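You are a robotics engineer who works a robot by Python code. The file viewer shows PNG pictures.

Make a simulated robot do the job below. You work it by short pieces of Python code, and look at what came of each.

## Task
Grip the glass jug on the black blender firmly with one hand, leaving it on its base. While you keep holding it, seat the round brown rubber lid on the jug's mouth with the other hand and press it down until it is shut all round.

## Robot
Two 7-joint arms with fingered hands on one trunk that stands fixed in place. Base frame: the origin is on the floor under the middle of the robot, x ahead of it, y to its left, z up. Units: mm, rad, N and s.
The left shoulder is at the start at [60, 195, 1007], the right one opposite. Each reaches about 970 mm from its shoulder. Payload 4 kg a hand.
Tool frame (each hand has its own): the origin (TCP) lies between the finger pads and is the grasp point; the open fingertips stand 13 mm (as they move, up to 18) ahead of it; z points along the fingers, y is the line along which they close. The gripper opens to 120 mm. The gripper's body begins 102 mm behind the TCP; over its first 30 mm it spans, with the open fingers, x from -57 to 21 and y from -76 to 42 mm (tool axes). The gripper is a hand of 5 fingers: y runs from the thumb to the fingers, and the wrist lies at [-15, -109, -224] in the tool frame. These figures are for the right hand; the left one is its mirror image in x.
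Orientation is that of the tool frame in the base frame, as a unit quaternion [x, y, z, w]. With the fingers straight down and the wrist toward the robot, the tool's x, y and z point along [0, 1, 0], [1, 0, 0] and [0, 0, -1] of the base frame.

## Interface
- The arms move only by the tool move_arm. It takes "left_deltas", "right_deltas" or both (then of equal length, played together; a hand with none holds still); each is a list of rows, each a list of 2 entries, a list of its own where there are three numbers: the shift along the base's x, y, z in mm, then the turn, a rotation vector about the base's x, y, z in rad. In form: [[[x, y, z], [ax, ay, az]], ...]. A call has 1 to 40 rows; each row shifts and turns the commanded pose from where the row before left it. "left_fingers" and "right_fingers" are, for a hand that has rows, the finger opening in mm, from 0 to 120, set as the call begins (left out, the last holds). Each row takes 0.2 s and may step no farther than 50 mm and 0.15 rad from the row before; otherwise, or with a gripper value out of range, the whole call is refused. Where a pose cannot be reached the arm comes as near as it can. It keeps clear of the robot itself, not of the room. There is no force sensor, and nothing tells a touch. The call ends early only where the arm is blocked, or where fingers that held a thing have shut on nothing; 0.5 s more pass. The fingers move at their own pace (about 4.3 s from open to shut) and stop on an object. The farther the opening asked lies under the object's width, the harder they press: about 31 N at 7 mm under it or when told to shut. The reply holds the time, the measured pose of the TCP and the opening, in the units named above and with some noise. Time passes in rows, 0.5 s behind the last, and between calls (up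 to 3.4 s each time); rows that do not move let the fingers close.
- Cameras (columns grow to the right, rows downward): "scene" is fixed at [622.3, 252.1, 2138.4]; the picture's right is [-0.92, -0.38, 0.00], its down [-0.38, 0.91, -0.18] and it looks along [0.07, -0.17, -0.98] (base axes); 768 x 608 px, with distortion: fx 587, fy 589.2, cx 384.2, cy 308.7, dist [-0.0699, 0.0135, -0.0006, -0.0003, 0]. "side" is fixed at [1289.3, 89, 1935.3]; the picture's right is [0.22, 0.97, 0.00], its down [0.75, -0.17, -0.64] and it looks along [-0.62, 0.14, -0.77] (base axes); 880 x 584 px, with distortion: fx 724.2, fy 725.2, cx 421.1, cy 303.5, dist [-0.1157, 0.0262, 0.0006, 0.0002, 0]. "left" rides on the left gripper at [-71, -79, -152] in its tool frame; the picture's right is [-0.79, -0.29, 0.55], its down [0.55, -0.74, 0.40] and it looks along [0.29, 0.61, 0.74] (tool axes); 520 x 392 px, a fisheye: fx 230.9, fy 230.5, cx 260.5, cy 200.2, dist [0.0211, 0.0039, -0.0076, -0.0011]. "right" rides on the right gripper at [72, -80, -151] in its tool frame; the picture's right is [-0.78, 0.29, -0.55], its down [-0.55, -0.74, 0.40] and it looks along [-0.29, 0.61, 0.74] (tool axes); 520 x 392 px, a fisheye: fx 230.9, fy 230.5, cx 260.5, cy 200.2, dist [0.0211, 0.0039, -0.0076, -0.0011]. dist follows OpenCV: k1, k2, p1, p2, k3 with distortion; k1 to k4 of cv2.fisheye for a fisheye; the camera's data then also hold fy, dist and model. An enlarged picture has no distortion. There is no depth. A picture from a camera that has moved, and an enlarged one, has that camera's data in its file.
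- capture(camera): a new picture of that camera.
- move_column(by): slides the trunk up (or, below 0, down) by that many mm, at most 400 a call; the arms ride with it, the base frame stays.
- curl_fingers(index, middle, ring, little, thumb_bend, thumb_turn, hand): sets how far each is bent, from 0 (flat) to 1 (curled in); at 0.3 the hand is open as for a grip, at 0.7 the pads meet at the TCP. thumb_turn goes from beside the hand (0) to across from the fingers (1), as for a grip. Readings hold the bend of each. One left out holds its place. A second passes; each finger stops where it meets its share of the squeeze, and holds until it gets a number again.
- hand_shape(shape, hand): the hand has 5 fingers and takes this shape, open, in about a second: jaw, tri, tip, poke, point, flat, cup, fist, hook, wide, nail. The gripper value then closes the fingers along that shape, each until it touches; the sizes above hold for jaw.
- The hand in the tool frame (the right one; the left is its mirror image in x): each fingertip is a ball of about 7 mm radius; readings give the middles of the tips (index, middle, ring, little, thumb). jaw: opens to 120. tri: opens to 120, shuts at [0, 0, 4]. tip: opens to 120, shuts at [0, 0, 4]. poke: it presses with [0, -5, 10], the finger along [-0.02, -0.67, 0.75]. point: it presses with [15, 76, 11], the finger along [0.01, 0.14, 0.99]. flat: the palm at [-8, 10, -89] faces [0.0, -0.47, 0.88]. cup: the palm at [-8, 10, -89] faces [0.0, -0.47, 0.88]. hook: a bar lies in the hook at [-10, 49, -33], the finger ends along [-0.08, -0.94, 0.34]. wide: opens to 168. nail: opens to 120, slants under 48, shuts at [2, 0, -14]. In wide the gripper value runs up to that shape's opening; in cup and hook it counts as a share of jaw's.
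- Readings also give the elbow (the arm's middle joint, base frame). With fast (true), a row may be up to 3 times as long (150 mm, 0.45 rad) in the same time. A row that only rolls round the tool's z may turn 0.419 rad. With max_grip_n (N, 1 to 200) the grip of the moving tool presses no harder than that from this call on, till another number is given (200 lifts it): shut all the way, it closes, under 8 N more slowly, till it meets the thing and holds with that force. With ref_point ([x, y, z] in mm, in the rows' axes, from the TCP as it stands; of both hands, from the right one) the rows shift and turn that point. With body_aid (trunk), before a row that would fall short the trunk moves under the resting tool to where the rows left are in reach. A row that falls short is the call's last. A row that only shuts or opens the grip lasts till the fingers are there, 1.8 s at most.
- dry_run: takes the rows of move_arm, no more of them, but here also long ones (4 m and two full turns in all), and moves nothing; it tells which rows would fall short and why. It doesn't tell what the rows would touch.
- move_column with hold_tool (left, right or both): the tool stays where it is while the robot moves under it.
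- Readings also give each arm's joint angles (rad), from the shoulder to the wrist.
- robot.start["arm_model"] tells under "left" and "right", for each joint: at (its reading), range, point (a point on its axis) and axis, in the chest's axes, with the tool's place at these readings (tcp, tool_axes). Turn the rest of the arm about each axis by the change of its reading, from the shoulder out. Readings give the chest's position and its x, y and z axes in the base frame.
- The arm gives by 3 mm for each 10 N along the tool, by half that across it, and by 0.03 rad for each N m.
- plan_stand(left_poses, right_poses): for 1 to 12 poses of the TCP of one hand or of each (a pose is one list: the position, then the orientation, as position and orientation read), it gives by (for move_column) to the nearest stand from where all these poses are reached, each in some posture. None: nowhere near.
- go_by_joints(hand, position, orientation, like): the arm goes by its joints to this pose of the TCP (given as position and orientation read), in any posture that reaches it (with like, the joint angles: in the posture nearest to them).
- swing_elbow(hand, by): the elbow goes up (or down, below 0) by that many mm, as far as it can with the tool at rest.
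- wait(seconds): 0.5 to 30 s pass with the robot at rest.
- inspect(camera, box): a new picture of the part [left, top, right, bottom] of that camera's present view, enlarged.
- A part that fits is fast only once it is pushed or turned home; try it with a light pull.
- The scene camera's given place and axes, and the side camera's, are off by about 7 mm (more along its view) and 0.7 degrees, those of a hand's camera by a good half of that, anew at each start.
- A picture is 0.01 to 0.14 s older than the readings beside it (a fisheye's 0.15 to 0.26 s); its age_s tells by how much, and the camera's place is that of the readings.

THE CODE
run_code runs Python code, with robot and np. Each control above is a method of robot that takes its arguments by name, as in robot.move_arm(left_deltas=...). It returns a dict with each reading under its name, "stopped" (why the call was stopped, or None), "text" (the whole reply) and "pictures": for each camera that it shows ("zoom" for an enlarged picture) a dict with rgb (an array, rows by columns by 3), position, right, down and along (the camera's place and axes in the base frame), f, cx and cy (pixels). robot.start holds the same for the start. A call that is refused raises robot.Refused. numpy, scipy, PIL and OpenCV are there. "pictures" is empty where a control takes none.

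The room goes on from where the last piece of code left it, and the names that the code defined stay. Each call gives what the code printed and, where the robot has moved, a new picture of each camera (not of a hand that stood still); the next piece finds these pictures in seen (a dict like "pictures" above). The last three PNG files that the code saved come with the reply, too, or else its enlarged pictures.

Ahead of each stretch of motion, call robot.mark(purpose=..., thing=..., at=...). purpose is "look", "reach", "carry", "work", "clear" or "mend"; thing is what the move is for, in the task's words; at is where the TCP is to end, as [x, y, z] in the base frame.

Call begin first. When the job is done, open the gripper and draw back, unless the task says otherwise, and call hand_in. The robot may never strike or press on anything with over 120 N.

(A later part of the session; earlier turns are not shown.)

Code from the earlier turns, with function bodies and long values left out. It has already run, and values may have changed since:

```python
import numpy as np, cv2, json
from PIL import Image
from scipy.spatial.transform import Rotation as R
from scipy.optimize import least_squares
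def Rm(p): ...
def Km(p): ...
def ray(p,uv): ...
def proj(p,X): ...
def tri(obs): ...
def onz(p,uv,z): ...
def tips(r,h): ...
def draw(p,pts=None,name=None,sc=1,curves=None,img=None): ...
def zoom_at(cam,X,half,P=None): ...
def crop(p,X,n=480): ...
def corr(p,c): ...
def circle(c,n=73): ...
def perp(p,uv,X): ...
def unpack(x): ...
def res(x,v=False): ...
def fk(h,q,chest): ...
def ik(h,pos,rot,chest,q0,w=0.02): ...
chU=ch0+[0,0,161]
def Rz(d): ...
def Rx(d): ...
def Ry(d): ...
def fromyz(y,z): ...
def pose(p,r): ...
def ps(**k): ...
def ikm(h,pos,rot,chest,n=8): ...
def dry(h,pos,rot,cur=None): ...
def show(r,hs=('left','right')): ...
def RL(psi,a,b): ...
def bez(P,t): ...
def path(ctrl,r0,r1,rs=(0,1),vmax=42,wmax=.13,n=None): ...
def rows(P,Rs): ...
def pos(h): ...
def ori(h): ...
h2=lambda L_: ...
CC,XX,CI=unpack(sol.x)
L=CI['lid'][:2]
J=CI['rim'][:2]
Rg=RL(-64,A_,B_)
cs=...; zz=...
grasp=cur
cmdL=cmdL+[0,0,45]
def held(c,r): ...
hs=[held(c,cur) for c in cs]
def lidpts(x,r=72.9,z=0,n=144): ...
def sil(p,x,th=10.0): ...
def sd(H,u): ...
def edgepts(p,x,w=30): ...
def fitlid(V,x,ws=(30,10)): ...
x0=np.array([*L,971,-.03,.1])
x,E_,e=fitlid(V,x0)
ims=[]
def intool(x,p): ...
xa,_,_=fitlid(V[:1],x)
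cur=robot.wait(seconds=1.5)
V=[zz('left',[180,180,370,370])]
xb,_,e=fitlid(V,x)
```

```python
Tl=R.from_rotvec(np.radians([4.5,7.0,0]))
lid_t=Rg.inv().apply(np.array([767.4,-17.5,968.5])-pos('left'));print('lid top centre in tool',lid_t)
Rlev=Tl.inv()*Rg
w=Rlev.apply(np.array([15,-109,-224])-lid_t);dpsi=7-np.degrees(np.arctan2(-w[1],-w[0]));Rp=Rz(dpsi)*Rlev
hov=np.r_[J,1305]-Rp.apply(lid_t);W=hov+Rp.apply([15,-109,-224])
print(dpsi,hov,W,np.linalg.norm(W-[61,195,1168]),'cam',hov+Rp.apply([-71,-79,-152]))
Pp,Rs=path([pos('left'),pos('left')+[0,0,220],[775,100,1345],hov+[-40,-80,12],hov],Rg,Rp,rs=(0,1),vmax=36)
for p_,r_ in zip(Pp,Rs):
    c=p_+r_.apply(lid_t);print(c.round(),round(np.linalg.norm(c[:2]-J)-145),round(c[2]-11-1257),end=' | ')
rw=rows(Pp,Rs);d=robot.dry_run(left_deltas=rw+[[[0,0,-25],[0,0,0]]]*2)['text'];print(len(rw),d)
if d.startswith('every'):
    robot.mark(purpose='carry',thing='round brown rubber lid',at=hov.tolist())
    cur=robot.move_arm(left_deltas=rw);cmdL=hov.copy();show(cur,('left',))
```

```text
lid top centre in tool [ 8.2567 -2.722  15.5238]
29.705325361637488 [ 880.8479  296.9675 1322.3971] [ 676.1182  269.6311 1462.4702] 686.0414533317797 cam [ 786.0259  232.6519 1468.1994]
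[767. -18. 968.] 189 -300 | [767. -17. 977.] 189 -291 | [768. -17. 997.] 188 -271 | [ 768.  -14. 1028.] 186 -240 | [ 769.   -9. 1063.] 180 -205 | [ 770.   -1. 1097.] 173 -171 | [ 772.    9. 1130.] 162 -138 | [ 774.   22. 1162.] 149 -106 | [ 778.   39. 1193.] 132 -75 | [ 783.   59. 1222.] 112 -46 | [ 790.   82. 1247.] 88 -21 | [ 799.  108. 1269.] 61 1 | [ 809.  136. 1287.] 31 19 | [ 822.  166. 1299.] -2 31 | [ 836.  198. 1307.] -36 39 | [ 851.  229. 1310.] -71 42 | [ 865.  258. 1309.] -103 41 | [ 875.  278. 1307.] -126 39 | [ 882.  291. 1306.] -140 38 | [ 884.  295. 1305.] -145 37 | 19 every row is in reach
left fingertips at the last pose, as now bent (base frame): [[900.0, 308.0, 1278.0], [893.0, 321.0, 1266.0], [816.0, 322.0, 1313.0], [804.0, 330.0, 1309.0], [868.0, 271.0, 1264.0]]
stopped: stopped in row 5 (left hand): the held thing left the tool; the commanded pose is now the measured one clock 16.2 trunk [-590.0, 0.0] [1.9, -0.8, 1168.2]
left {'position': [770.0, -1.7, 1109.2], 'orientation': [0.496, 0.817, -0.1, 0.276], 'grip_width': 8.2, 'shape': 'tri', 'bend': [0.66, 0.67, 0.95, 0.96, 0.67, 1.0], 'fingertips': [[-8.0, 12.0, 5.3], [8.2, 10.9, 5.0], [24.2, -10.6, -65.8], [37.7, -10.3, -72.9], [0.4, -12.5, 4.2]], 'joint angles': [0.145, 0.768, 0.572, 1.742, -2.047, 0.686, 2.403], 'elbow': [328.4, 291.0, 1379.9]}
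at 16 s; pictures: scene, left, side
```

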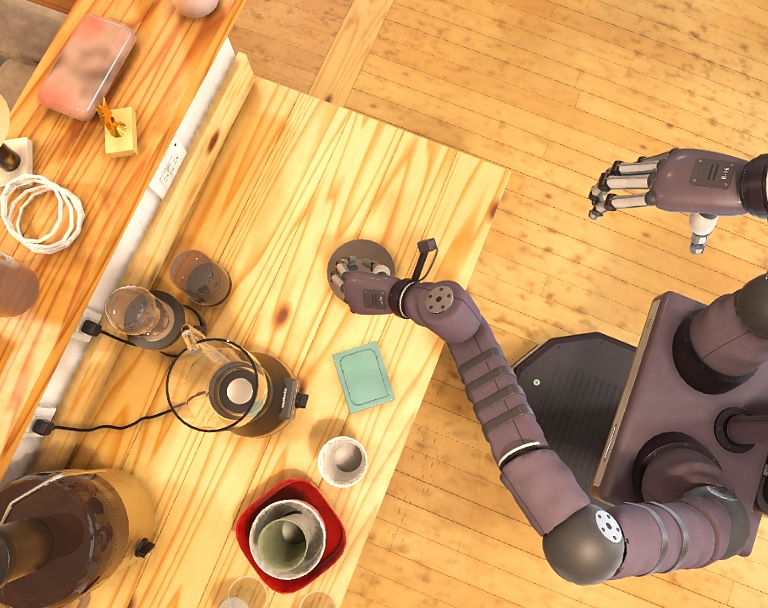

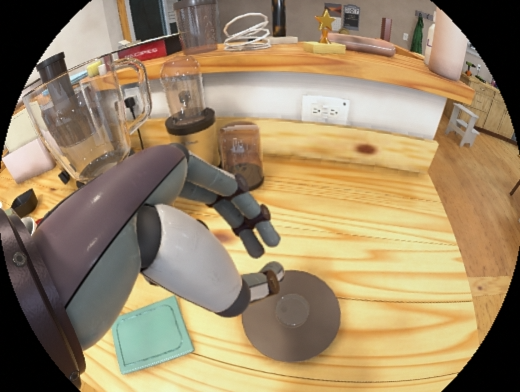

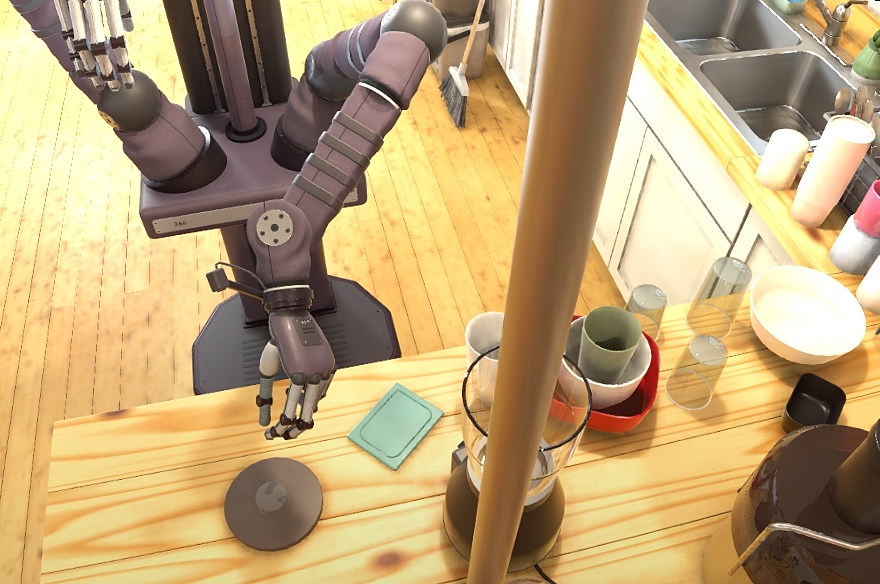

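```python
V=[zz('left',[230,255,350,375]),zz('side',[210,445,340,560]),zz('scene',[310,222,415,322])]
def fitflat(V,x,free=3,ws=(40,12)):
    x=np.array(x,float)
    for w in ws:
        E_=[edgepts(p,x,w) for p in V]
        def f(v):
            y=np.r_[v,x[free:]];return np.concatenate([sd(sil(p,y),e)*np.linalg.norm(y[:3]-p['position'])/p['f'] for p,e in zip(V,E_) if len(e)])
        s=least_squares(f,x[:free],loss='cauchy',f_scale=.7,jac='3-point');x[:free]=s.x
    return x,[len(e) for e in E_],np.median(np.abs(s.fun))
c0=onz(corr(seen['side'],CC['side']),(273,503),927)[0];print(c0)
for vv in(V[:1],V[1:],V):
    xf=fitflat(vv,[*c0,0,0]);print(xf)
L2=xf[0][:2]
robot.mark(purpose='mend',thing='round brown rubber lid',at=[float(L2[0]),float(L2[1]),939])
cur=robot.hand_shape(shape='tip',hand='left');show(cur,('left',))
```

```text
[790.7062 -29.5412 927.    ]
(array([788.0778, -30.3319, 926.6932,   0.    ,   0.    ]), [47], np.float64(0.31484254943569256))
(array([787.648 , -28.7607, 927.4296,   0.    ,   0.    ]), [50, 51], np.float64(0.3138217025991364))
(array([787.8693, -29.0933, 927.6411,   0.    ,   0.    ]), [46, 49, 51], np.float64(0.5052262800884142))
stopped: None clock 17.2 trunk [-590.0, 0.0] [1.9, -0.8, 1168.3]
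left {'position': [769.8, -1.9, 1109.0], 'orientation': [0.496, 0.817, -0.099, 0.276], 'grip_width': 116.9, 'shape': 'tip', 'bend': [0.31, 0.92, 0.95, 0.96, 0.32, 0.97], 'fingertips': [[-1.6, 64.8, 6.5], [8.2, -9.1, -53.0], [24.2, -10.6, -65.8], [37.7, -10.3, -72.9], [0.1, -64.2, 3.4]], 'joint angles': [0.145, 0.768, 0.572, 1.744, -2.049, 0.686, 2.405], 'elbow': [328.4, 291.0, 1379.9]}
at 17 s; pictures: scene, left, side, 115_zoom.png, 116_zoom.png, 117_zoom.png
```

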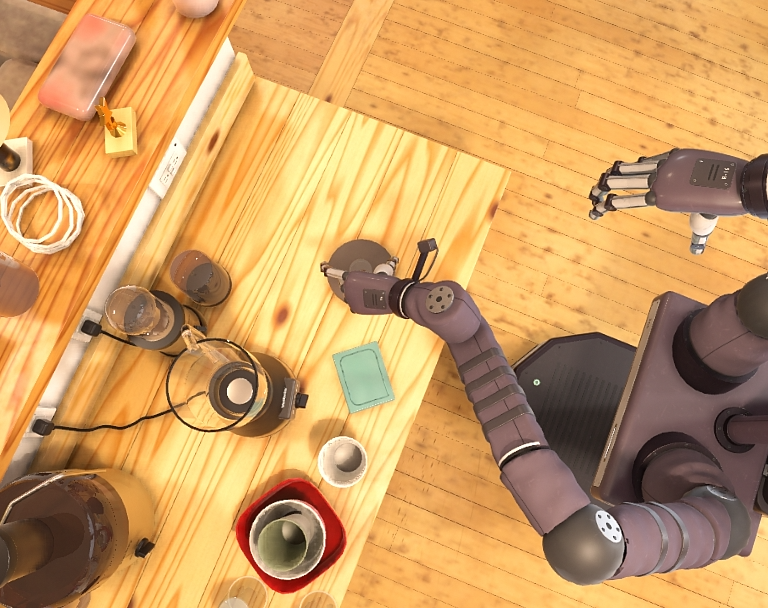

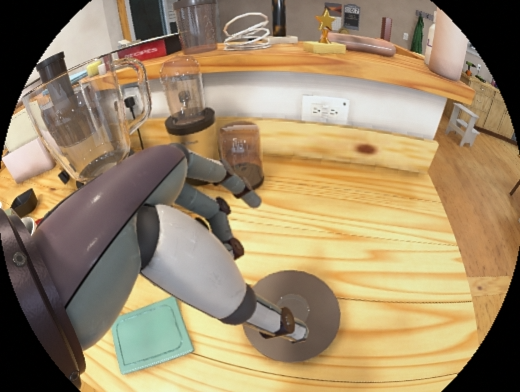

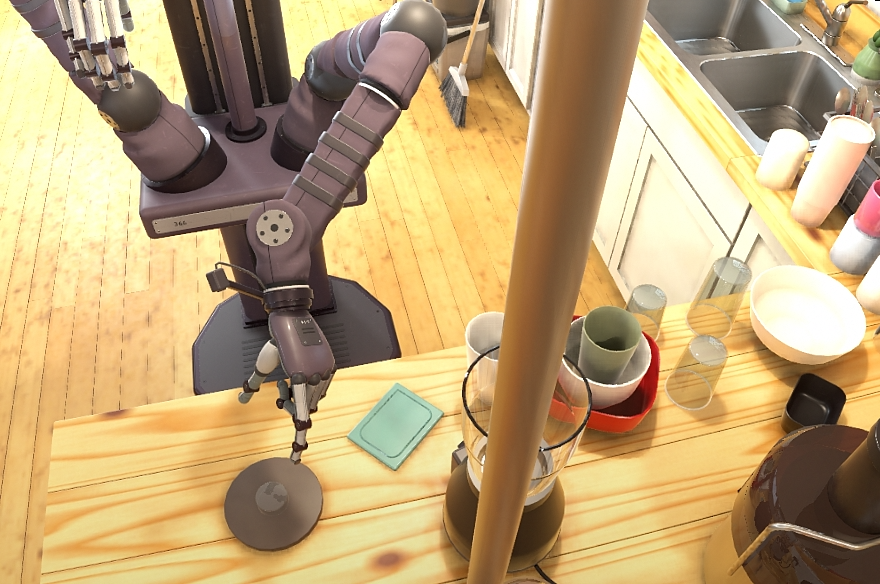

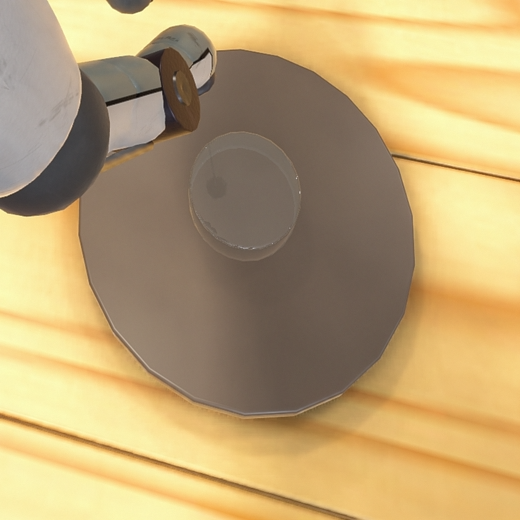

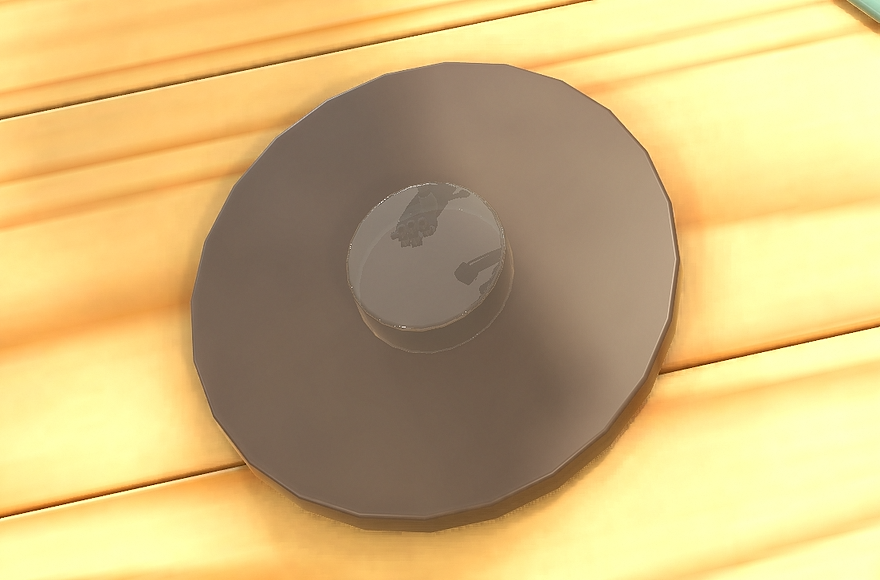

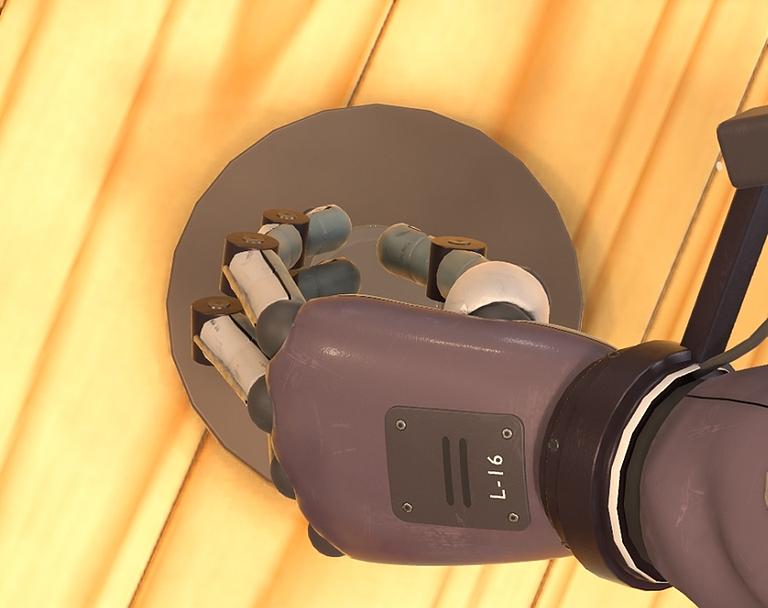

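```python
A_,B_=36,1.2
Rg=RL(-52,A_,B_)
L2=np.array([787.9,-29.6])
tl_=Rg.apply([[-1.2,30.5,5.8],[-0.3,-31,4.2]]);print(tl_)
g=np.r_[L2-tl_.mean(0)[:2],934.6-tl_[:,2].min()];print(g)
rw=rows(*path([pos('left'),g+[0,0,70],g+[0,0,4]],ori('left'),Rg,rs=(0,.8),vmax=25,n=11))
robot.mark(purpose='mend',thing='round brown rubber lid',at=g.tolist())
cur=robot.move_arm(left_deltas=rw,left_fingers=60,max_grip_n=12);show(cur,('left',));print(tips(cur,'left'))
cs=[circle([*L2,927,73]),circle([*L2,943.3,23.5])]
V=[zz('left',[180,180,370,370]),zz('side',[210,440,340,560]),zz('scene',[310,222,415,322])]
for vv in(V[:1],V[1:]):print(fitflat(vv,[*L2,927,0,0]))
print(V[0]['position'])
Image.fromarray(np.hstack([draw(V[0],tips(cur,'left'),curves=cs),draw(V[1],tips(cur,'left'),curves=cs)[30:550,150:750],draw(V[2],tips(cur,'left'),curves=cs)[40:560,100:650]])).save('b.png')
```

```text
[[ 26.7914  15.3735  -3.3473]
 [-22.7005 -21.1764  -3.87  ]]
[785.8545 -26.6985 938.47  ]
stopped: None clock 19.8 trunk [-590.0, 0.0] [2.1, -0.9, 1168.3]
left {'position': [786.0, -25.3, 944.6], 'orientation': [0.422, 0.852, -0.126, 0.283], 'grip_width': 61.1, 'shape': 'tip', 'bend': [0.5, 0.93, 0.95, 0.96, 0.49, 1.0], 'fingertips': [[0.5, 37.2, 5.1], [9.5, -7.0, -55.4], [23.7, -10.5, -65.2], [37.7, -10.3, -72.9], [0.3, -38.6, 4.0]], 'joint angles': [0.159, 1.121, 0.504, 1.623, -2.353, 0.799, 2.758], 'elbow': [390.6, 269.8, 1272.5]}
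[[817.0797  -4.5206 941.0829]
 [755.0473   1.6979 983.6058]
 [741.7293  13.1995 983.0821]
 [732.2221  25.8837 981.0686]
 [756.8475 -50.5456 940.259 ]]
(array([787.4019, -29.883 , 925.3226,   0.    ,   0.    ]), [37], np.float64(0.03999198047180722))
(array([787.7303, -28.8581, 927.2976,   0.    ,   0.    ]), [32, 52], np.float64(0.3394247086609786))
[ 706.9771  -46.0001 1102.1382]
at 20 s; pictures: scene, left, side, b.png
```

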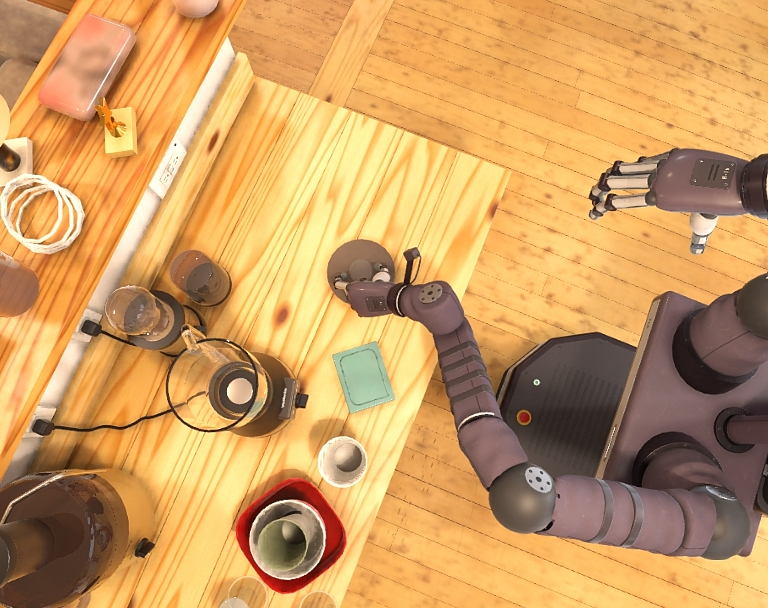

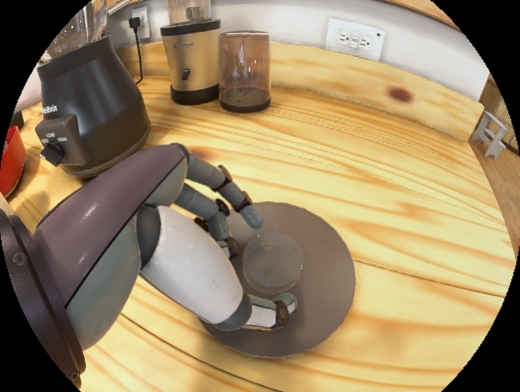

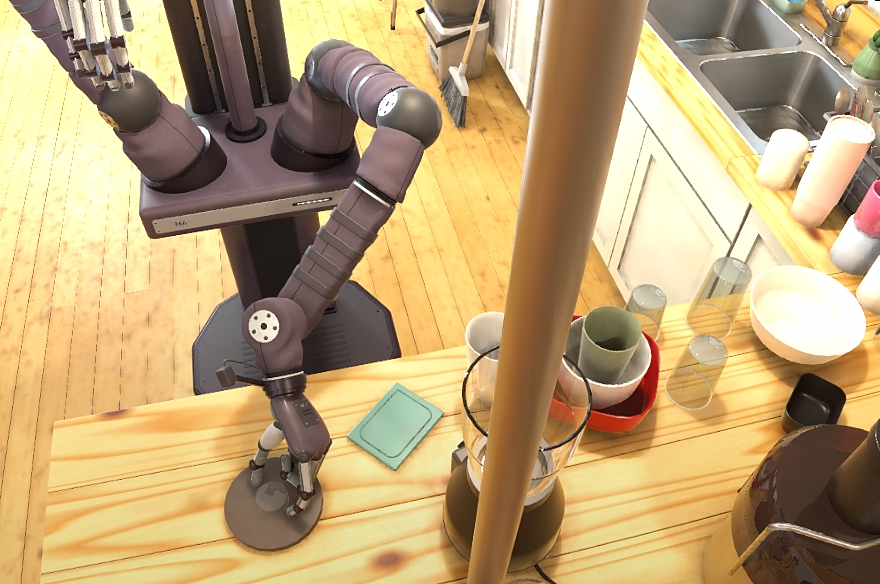

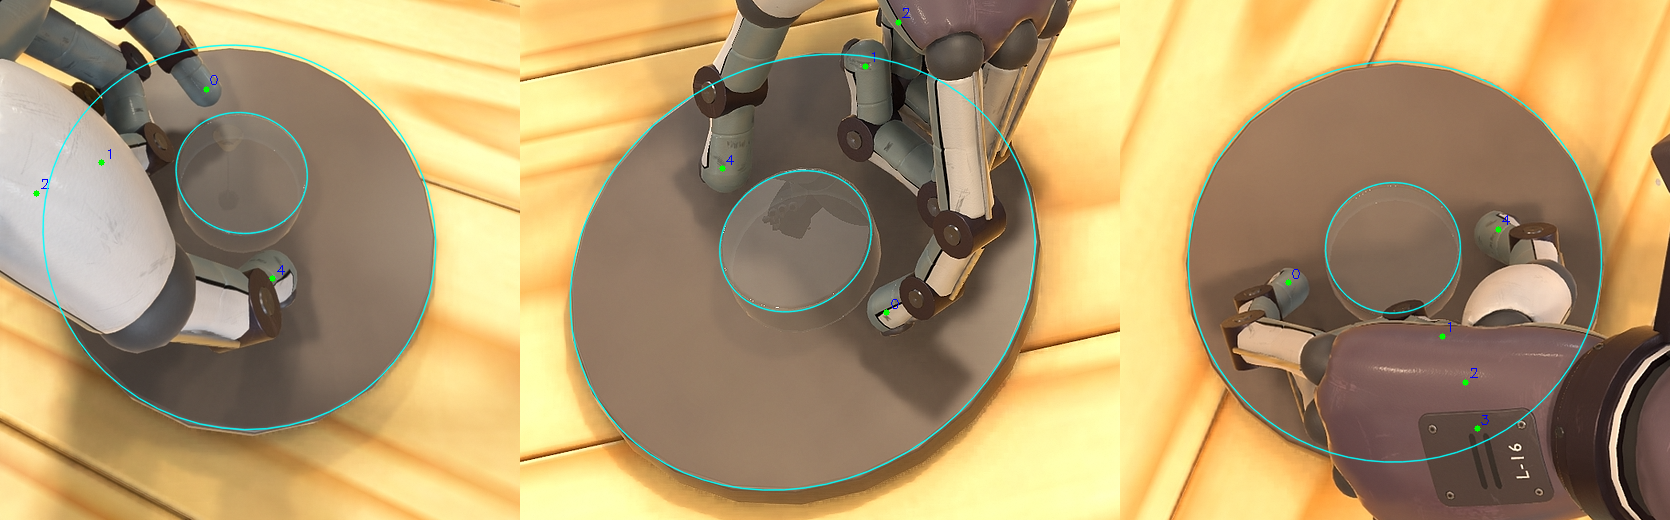

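```python
X,e=tri([(V[0],(155,143)),(V[1],(483,168))]);print('middle DIP face',X,e,np.linalg.norm(X[:2]-L2))
if X[2]-6.5-13>943 or np.linalg.norm(X[:2]-L2)>30:
    cur=robot.move_arm(left_deltas=[[[0.6,-1.7,-4],[0,0,0]],[[0,0,-2.5],[0,0,0]]]);print(tips(cur,'left')[[0,4]])
    cur=robot.move_arm(left_deltas=[[[0,0,0],[0,0,0]]]*4,left_fingers=0,max_grip_n=12);show(cur,('left',));print(tips(cur,'left')[[0,4]])
    V=[zz('left',[180,180,370,370]),zz('side',[210,440,340,560]),zz('scene',[310,222,415,322])]
    for vv in(V[:1],V[1:]):print(fitflat(vv,[*L2,927,0,0]))
    xg,_,e=fitlid(V[:1],np.array([*L2,927,0,0]));ref=intool(xg,V[0]);print(xg[:3],np.degrees(xg[3:]),ref);Vg=V
    Image.fromarray(np.hstack([draw(V[0],tips(cur,'left'),curves=cs),draw(V[1],tips(cur,'left'),curves=cs)[30:550,150:750],draw(V[2],tips(cur,'left'),curves=cs)[40:560,100:650]])).save('b.png')
```

```text
middle DIP face [771.9  -5.5 971. ] [0.2, 0.2] 28.927668416241225
[[818.4441  -5.6648 936.2987]
 [759.3411 -52.2087 936.5354]]
stopped: None clock 23.2 trunk [-590.0, 0.0] [1.9, -0.9, 1168.3]
left {'position': [786.5, -27.5, 938.2], 'orientation': [0.42, 0.853, -0.127, 0.284], 'grip_width': 41.9, 'shape': 'tip', 'bend': [0.56, 1.0, 1.0, 1.0, 0.56, 1.0], 'fingertips': [[-0.4, 26.4, 5.1], [7.8, -5.9, -68.7], [24.3, -7.3, -78.5], [37.8, -8.6, -84.1], [-2.3, -28.5, 4.0]], 'joint angles': [0.159, 1.134, 0.503, 1.614, -2.361, 0.798, 2.763], 'elbow': [392.7, 267.3, 1267.3]}
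[[809.4239 -13.8348 934.9004]
 [766.6697 -48.3349 935.7087]]
(array([787.1481, -28.8541, 925.6558,   0.    ,   0.    ]), [37], np.float64(0.16000698020692508))
(array([787.7773, -28.79  , 927.2105,   0.    ,   0.    ]), [33, 53], np.float64(0.3121640684920025))
[787.5108 -29.2498 925.5688] [0.6998 0.2528] (array([  8.0151,  51.4307, 182.0642]), array([ 0.0359, -0.6572, -0.7529]))
at 23 s; pictures: scene, left, side, b.png
```

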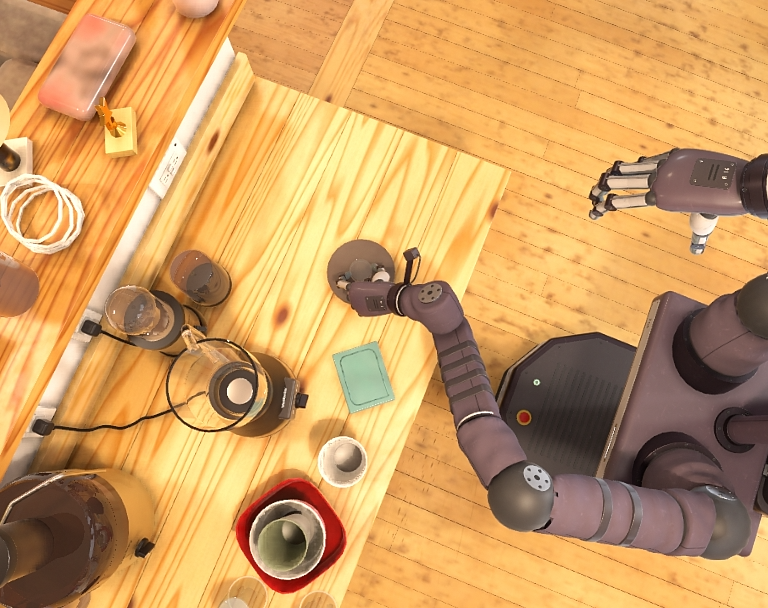

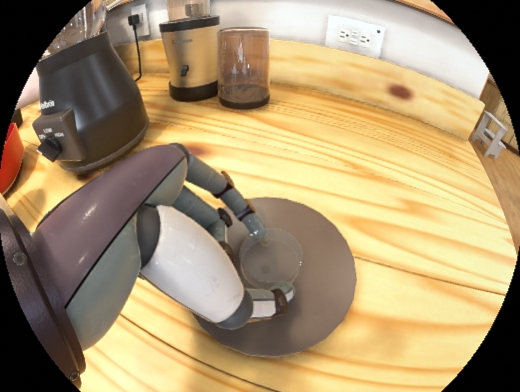

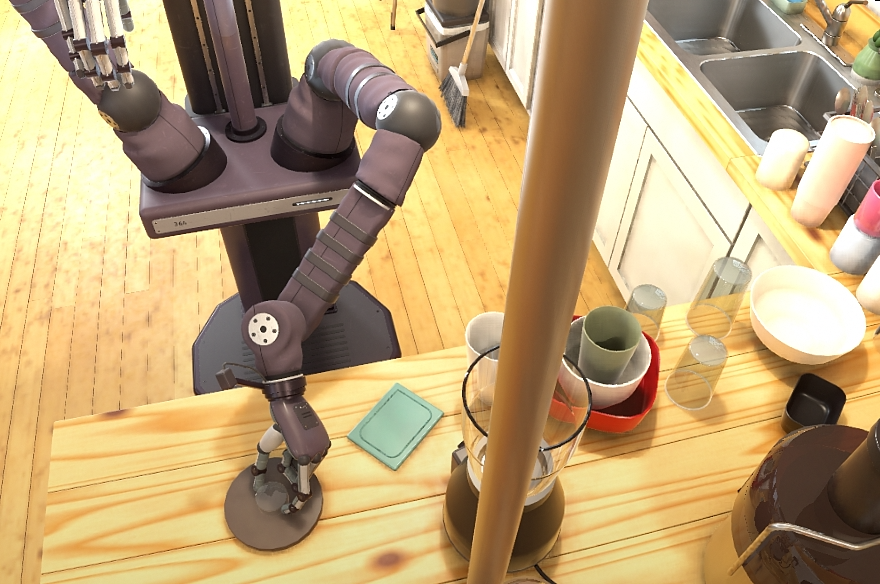

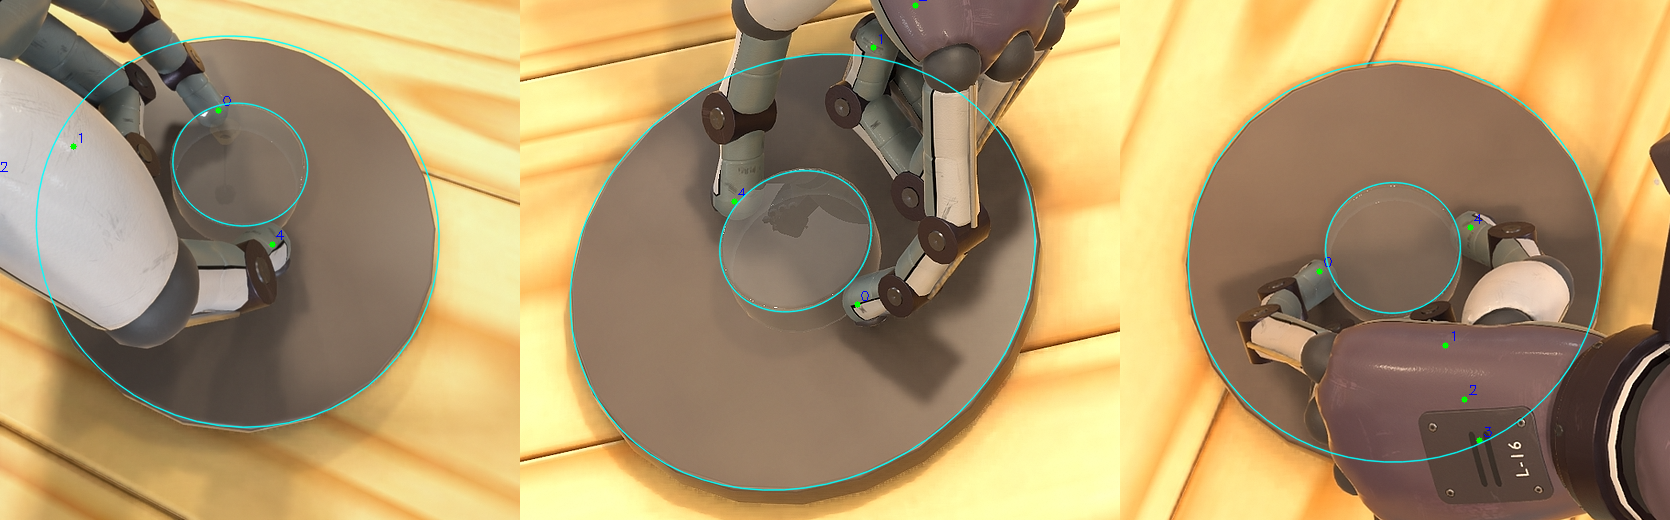

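```python
grasp=cur
robot.mark(purpose='carry',thing='round brown rubber lid',at=(pos('left')+[0,0,30]).tolist())
cur=robot.move_arm(left_deltas=[[[0,0,z],[0,0,0]] for z in(4,8,10,8)]);show(cur,('left',));print(tips(cur,'left')[[0,4]])
def guess(p,ref):
    M=Rm(p);c=ref[0]@M+p['position'];n=ref[1]@M;return np.r_[c,-n[1],n[0]]
V=[zz('left',[180,180,370,370]),zz('side',[205,430,335,550]),zz('scene',[310,220,415,320])]
x,_,e=fitlid(V[:1],guess(V[0],ref));print(x[:3],np.degrees(x[3:]),e,intool(x,V[0]),ref)
x2,_,e=fitlid(V[1:],x);print(x2[:3],np.degrees(x2[3:]),e)
hs=[lidpts(x),lidpts(x,23.5,16)]
Image.fromarray(np.hstack([draw(V[0],tips(cur,'left'),curves=hs),draw(V[1],tips(cur,'left'),curves=hs)[30:550,150:750],draw(V[2],tips(cur,'left'),curves=hs)[40:560,100:650]])).save('b.png')
```

```text
stopped: None clock 24.6 trunk [-590.0, 0.0] [2.1, -1.0, 1168.3]
left {'position': [786.6, -25.8, 968.2], 'orientation': [0.422, 0.852, -0.125, 0.283], 'grip_width': 41.3, 'shape': 'tip', 'bend': [0.57, 1.0, 1.0, 1.0, 0.56, 1.0], 'fingertips': [[0.1, 26.3, 4.0], [8.7, -5.4, -70.3], [23.9, -6.5, -79.1], [38.0, -6.4, -84.4], [-0.4, -29.1, 3.9]], 'joint angles': [0.145, 1.082, 0.518, 1.635, -2.297, 0.801, 2.721], 'elbow': [386.5, 270.0, 1286.8]}
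[[808.838  -11.4352 965.5873]
 [765.272  -45.6449 964.5294]]
[786.7808 -29.4667 953.3451] [ 1.3137 -0.3061] 0.143037300156165 (array([  7.1216,  52.2185, 182.3617]), array([ 0.0414, -0.6485, -0.7601])) (array([  8.0151,  51.4307, 182.0642]), array([ 0.0359, -0.6572, -0.7529]))
[787.062  -28.9334 954.8777] [1.7794 0.6348] 0.2680066934394939
at 25 s; pictures: scene, left, side, b.png
```

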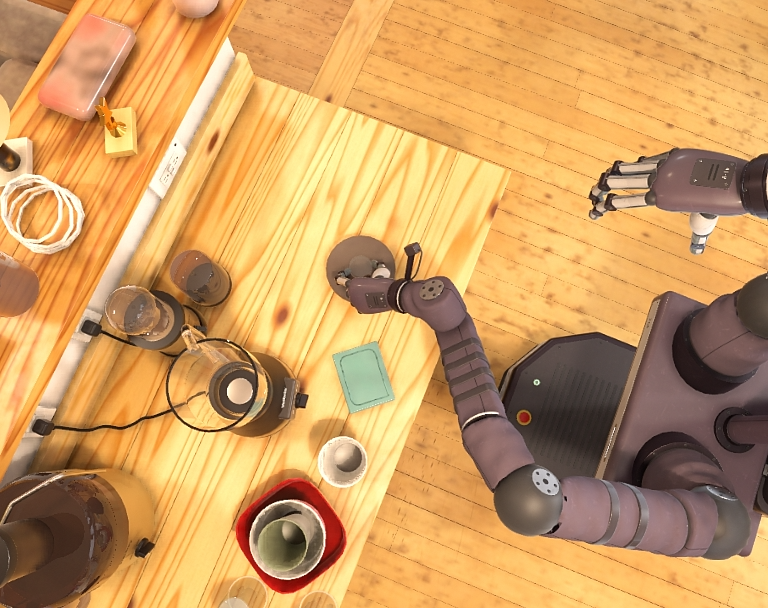

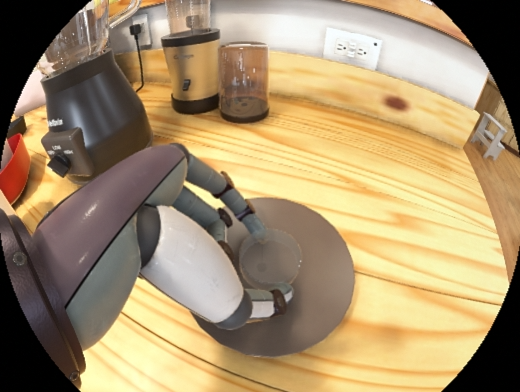

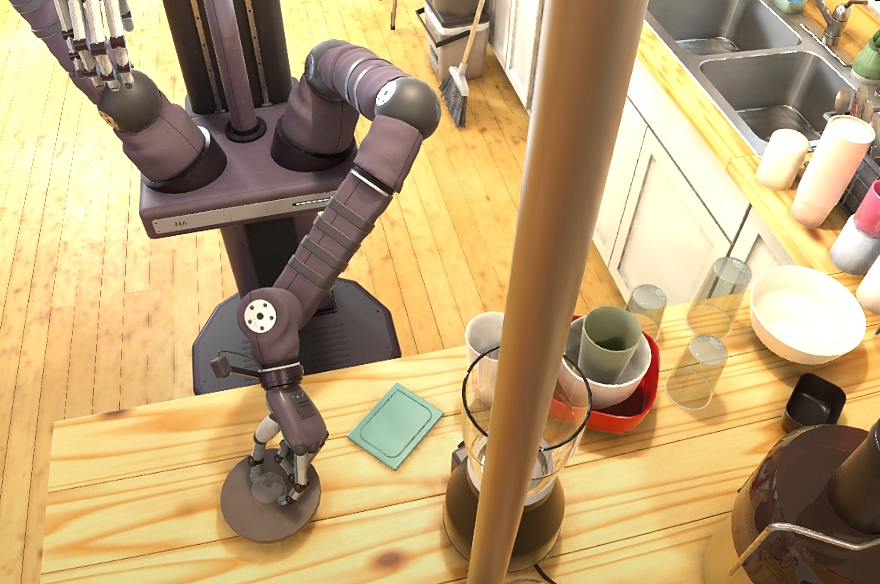

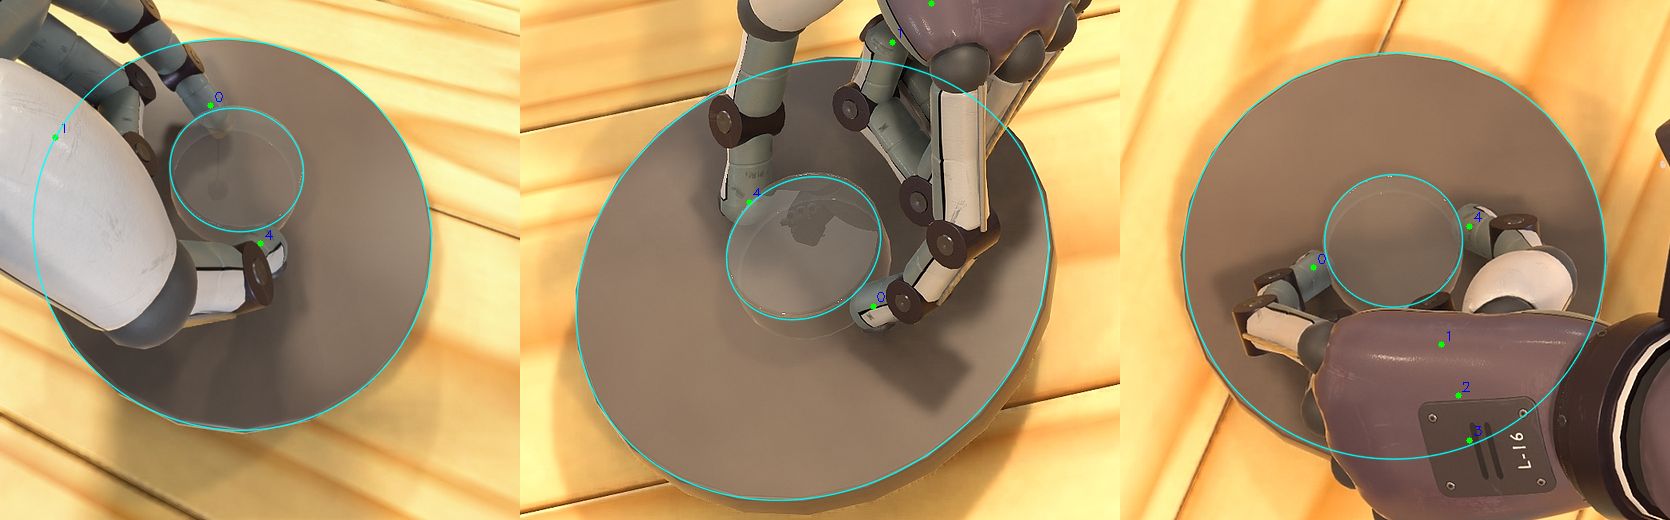

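```python
ref=intool(x,V[0])
lid_t=ori('left').inv().apply(np.array([786.9,-29.0,954.6])-pos('left'));print('lid top centre in tool',lid_t)
Rlev=R.from_rotvec(np.radians([1.0,0,0])).inv()*ori('left')
w=Rlev.apply(np.array([15,-109,-224])-lid_t);dpsi=7-np.degrees(np.arctan2(-w[1],-w[0]));Rp=Rz(dpsi)*Rlev
hov=np.r_[J-[3,0],1288]-Rp.apply(lid_t);W=hov+Rp.apply([15,-109,-224])
print(dpsi,hov,W,np.linalg.norm(W-[61,195,1168]))
Pp,Rs=path([pos('left'),pos('left')+[0,0,240],[775,80,1350],hov+[-45,-85,18],hov],ori('left'),Rp,rs=(0,1),vmax=27)
for p_,r_ in zip(Pp,Rs):
    c=p_+r_.apply(lid_t);print(round(np.linalg.norm(c[:2]-J)-145),round(c[2]-11-1257),round(np.linalg.norm(p_+r_.apply([15,-109,-224])-[61,195,1168])),end=' | ')
rw=rows(Pp,Rs);d=robot.dry_run(left_deltas=rw+[[[3,0,-15],[0,0,0]],[[0,0,-25],[0,0,0]]])['text'];print(len(rw),d)
if d.startswith('every'):
    robot.mark(purpose='carry',thing='round brown rubber lid',at=hov.tolist())
    cur=robot.move_arm(left_deltas=rw);cmdL=hov.copy();show(cur,('left',))
```

```text
lid top centre in tool [ 5.7752 -2.0746 12.5552]
22.86233996077443 [ 879.5041  298.2203 1301.5421] [ 697.3625  272.6079 1470.2147] 708.7410902400214
193 -313 576 | 193 -307 576 | 193 -292 576 | 192 -269 575 | 190 -242 576 | 187 -216 577 | 182 -190 579 | 177 -165 582 | 169 -139 586 | 160 -115 591 | 150 -91 597 | 137 -68 603 | 122 -46 610 | 105 -26 617 | 86 -9 625 | 64 6 634 | 41 17 642 | 16 25 651 | -10 30 660 | -36 32 668 | -63 32 677 | -89 29 687 | -112 26 696 | -129 23 703 | -139 21 707 | -142 20 709 | 25 every row is in reach
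left fingertips at the last pose, as now bent (base frame): [[898.0, 318.0, 1258.0], [837.0, 315.0, 1312.0], [821.0, 323.0, 1309.0], [808.0, 329.0, 1305.0], [871.0, 269.0, 1258.0]]
stopped: None clock 30.4 trunk [-590.0, 0.0] [2.9, 0.8, 1167.0]
left {'position': [879.4, 297.3, 1301.0], 'orientation': [0.241, 0.918, -0.073, 0.308], 'grip_width': 40.4, 'shape': 'tip', 'bend': [0.57, 1.0, 1.0, 1.0, 0.56, 1.0], 'fingertips': [[0.1, 26.8, 4.7], [8.7, -5.4, -70.3], [23.9, -6.5, -79.1], [39.2, -5.4, -83.9], [-0.4, -29.1, 3.9]], 'joint angles': [0.147, 0.853, 0.663, 0.784, -1.415, 1.031, 1.677], 'elbow': [346.0, 286.3, 1357.7]}
at 30 s; pictures: scene, left, side
```

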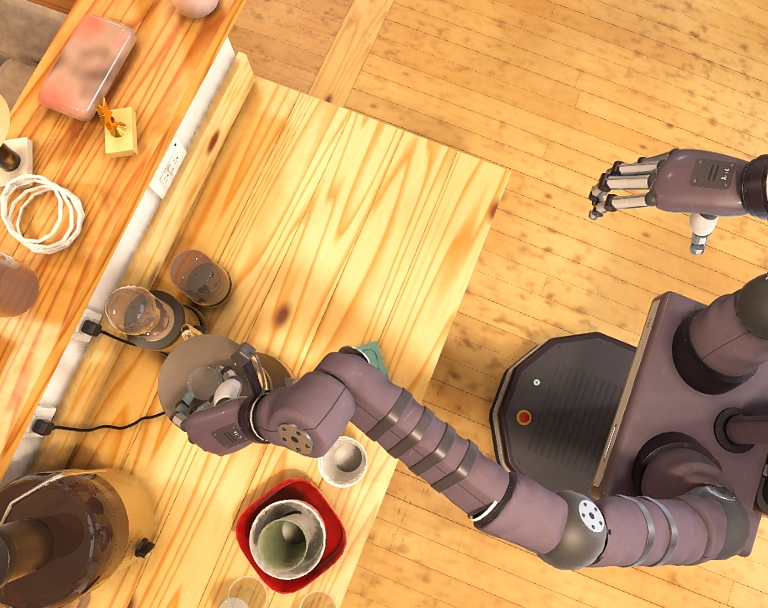

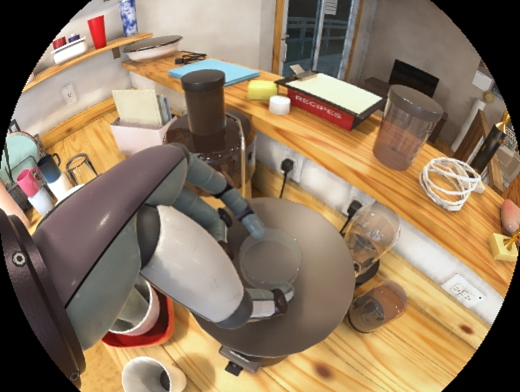

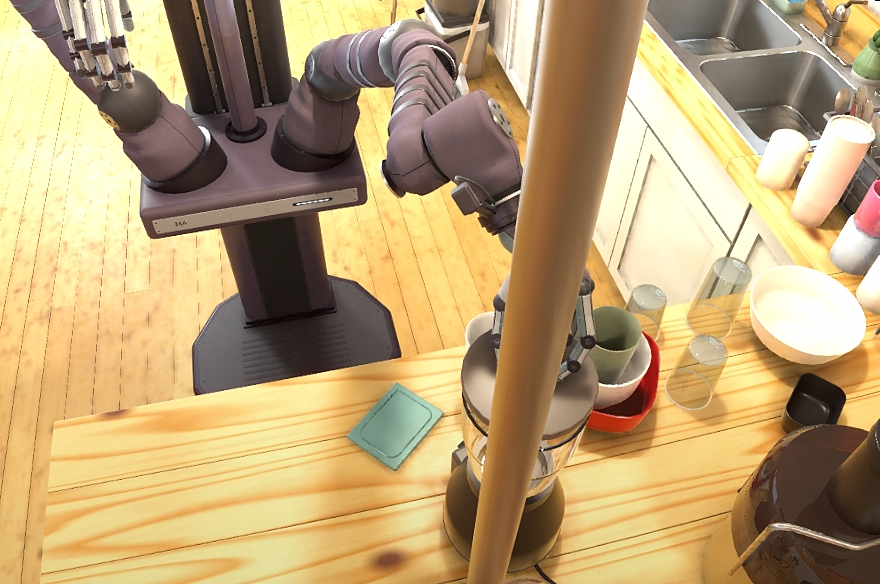

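```python
def RR(hd):return Rz(hd)*fromyz([0,-1,0],[1,0,0])
Rj=RR(45);zj=Rj.apply([0,0,1]);gj=np.r_[J,1184]-2*zj
print(gj,np.linalg.norm(gj+Rj.apply([-15,-109,-224])-[61,-195,1168]))
prej=gj-95*zj
Pp,Rs=path([pos('right'),[560,-60,1300],prej-130*zj,prej],ori('right'),Rj,rs=(0,.85))
keyR=np.array([[-15,-109,-224],[72,-80,-151],[0,-95,-12],[6,100,-12],[-50,100,-30],[-15,30,-100]])
leftpts=np.vstack([np.linspace(cur['left_elbow'],W,15),np.linspace(W,hov,10),circle([*J,1280,73],24)])
for p_,r_ in zip(Pp,Rs):
    K=p_+r_.apply(keyR);print(round(np.linalg.norm(K[:,None]-leftpts,axis=2).min()),round(K[:,2].min()),round(np.linalg.norm(K[:,:2]-J,axis=1).min()),end=' | ')
rw=rows(Pp,Rs);rw2=rows(*path([prej,gj],Rj,Rj,vmax=20))
d=robot.dry_run(right_deltas=rw+rw2)['text'];print(len(rw),d)
if d.startswith('every'):
    robot.mark(purpose='reach',thing='glass jug',at=gj.tolist())
    cur=robot.hand_shape(shape='wide',hand='right')
    cur=robot.move_arm(right_deltas=rw);show(cur)
```

```text
[ 882.7016  293.7558 1184.    ] 713.9178587150293
377 1464 544 | 374 1457 539 | 369 1440 525 | 359 1413 503 | 341 1383 478 | 324 1355 454 | 306 1330 431 | 290 1308 410 | 277 1289 389 | 266 1271 369 | 258 1255 348 | 252 1233 327 | 233 1211 304 | 210 1189 279 | 187 1168 251 | 164 1149 218 | 144 1139 185 | 129 1135 163 | 120 1134 149 | 117 1134 145 | 19 right hand would fall short: row 24, 25, 26 (row 24: joint 1, 2 at its end (1 is at the shoulder); short by 17.0 mm and 0.0 rad; another posture of the arm reaches the last pose; with body_aid the robot looks for a place from which the rows are in reach)
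right fingertips at the last pose, as now bent (base frame): [[931.0, 249.0, 1191.0], [931.0, 249.0, 1174.0], [928.0, 245.0, 1157.0], [916.0, 231.0, 1142.0], [834.0, 342.0, 1185.0]]
at 30 s; pictures: scene, side
```

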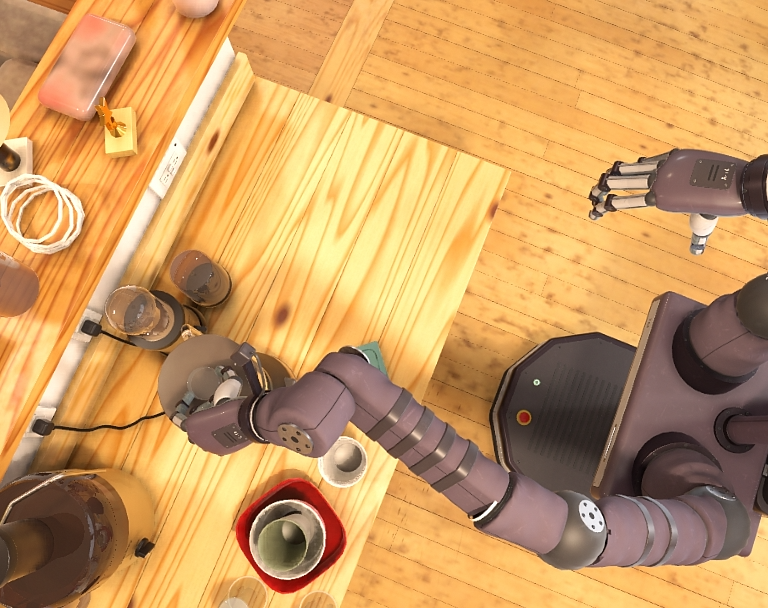

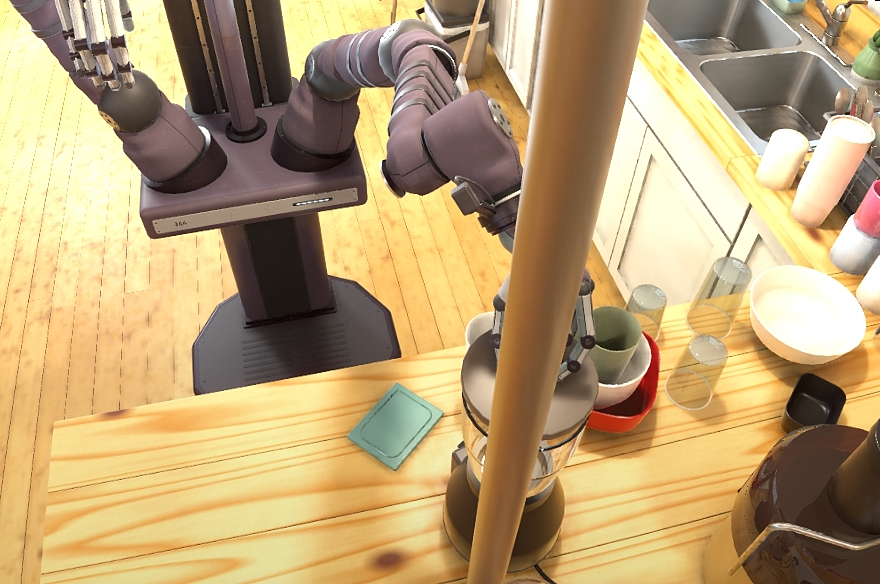

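```python
show(cur,('right',))
opts={}
for nm,c1,c2,rs in [('a',[560,-100,1400],prej-110*zj+[0,0,20],(0,.9)),('b',[600,-100,1400],prej-100*zj+[0,0,20],(0.1,.95)),('c',[620,-60,1380],prej-90*zj+[0,0,20],(0,1)),('d',[650,-20,1380],prej-70*zj+[0,0,20],(0.05,1)),('e',[560,0,1380],prej-70*zj+[0,0,20],(0.0,1))]:
    Pp,Rs=path([pos('right'),c1,c2,prej],ori('right'),Rj,rs=rs);rw=rows(Pp,Rs);opts[nm]=(Pp,Rs,rw)
    print(nm,len(rw),robot.dry_run(right_deltas=rw+rw2)['text'].split('\n')[0])
    q=np.array(cur['right_joint angles']);m=[]
    for p_,r_ in zip(Pp,Rs):
        K=p_+r_.apply(keyR);m.append([np.linalg.norm(K[:,None]-leftpts,axis=2).min(),K[:,2].min(),np.linalg.norm(K[:,:2]-J,axis=1).min()])
        q=ik('right',p_,r_,chU,q)[0]
    print(np.min(m,0),q.round(2))
```

```text
stopped: None clock 30.4 trunk [-590.0, 0.0] [2.9, 0.8, 1167.0]
right {'position': [403.1, -99.1, 1452.3], 'orientation': [0.708, 0.707, 0.0, -0.001], 'grip_width': 119.7, 'shape': 'jaw', 'bend': [0.3, 0.3, 0.3, 0.3, 0.3, 0.97], 'fingertips': [[5.8, 67.5, 5.5], [-11.6, 66.6, 4.6], [-27.0, 68.4, -0.2], [-43.6, 69.2, -18.2], [-0.7, -67.3, 2.0]], 'joint angles': [-0.7, -0.141, 0.232, 1.658, -0.675, 1.47, 0.833], 'elbow': [42.9, -319.0, 1500.1]}
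a 18 right hand would fall short: row 23, 24, 25 (row 23: joint 1, 2 at its end (1 is at the shoulder); short by 18.0 mm and 0.0 rad; another posture of the arm reaches the last pose; with body_aid the robot looks for a place from which the rows are in reach)
[ 117.1334 1134.      144.5891] [ 0.01  1.5   1.15  1.22 -2.86  1.04  3.  ]
b 19 right hand would fall short: row 27 (row 27: joint 4 at its end (1 is at the shoulder); short by 3.0 mm and 0.0 rad; another posture of the arm reaches the last pose; with body_aid the robot looks for a place from which the rows are in reach)
[ 117.1334 1134.      144.5891] [ 0.01  1.5   1.15  1.22 -2.86  1.04  3.  ]
c 18 every row is in reach
[ 117.1334 1134.      144.5891] [ 0.01  1.5   1.15  1.22 -2.86  1.04  3.  ]
d 19 every row is in reach
[ 117.1334 1134.      144.5891] [ 0.01  1.5   1.15  1.22 -2.86  1.04  3.  ]
e 18 right hand would fall short: row 25 (row 25: joint 3, 7 at its end (1 is at the shoulder); short by 8.0 mm and 0.0 rad; another posture of the arm reaches the last pose; with body_aid the robot looks for a place from which the rows are in reach)
[ 117.1334 1134.      144.5891] [ 0.01  1.5   1.15  1.22 -2.86  1.04  3.  ]
at 30 s; pictures: scene, side
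```

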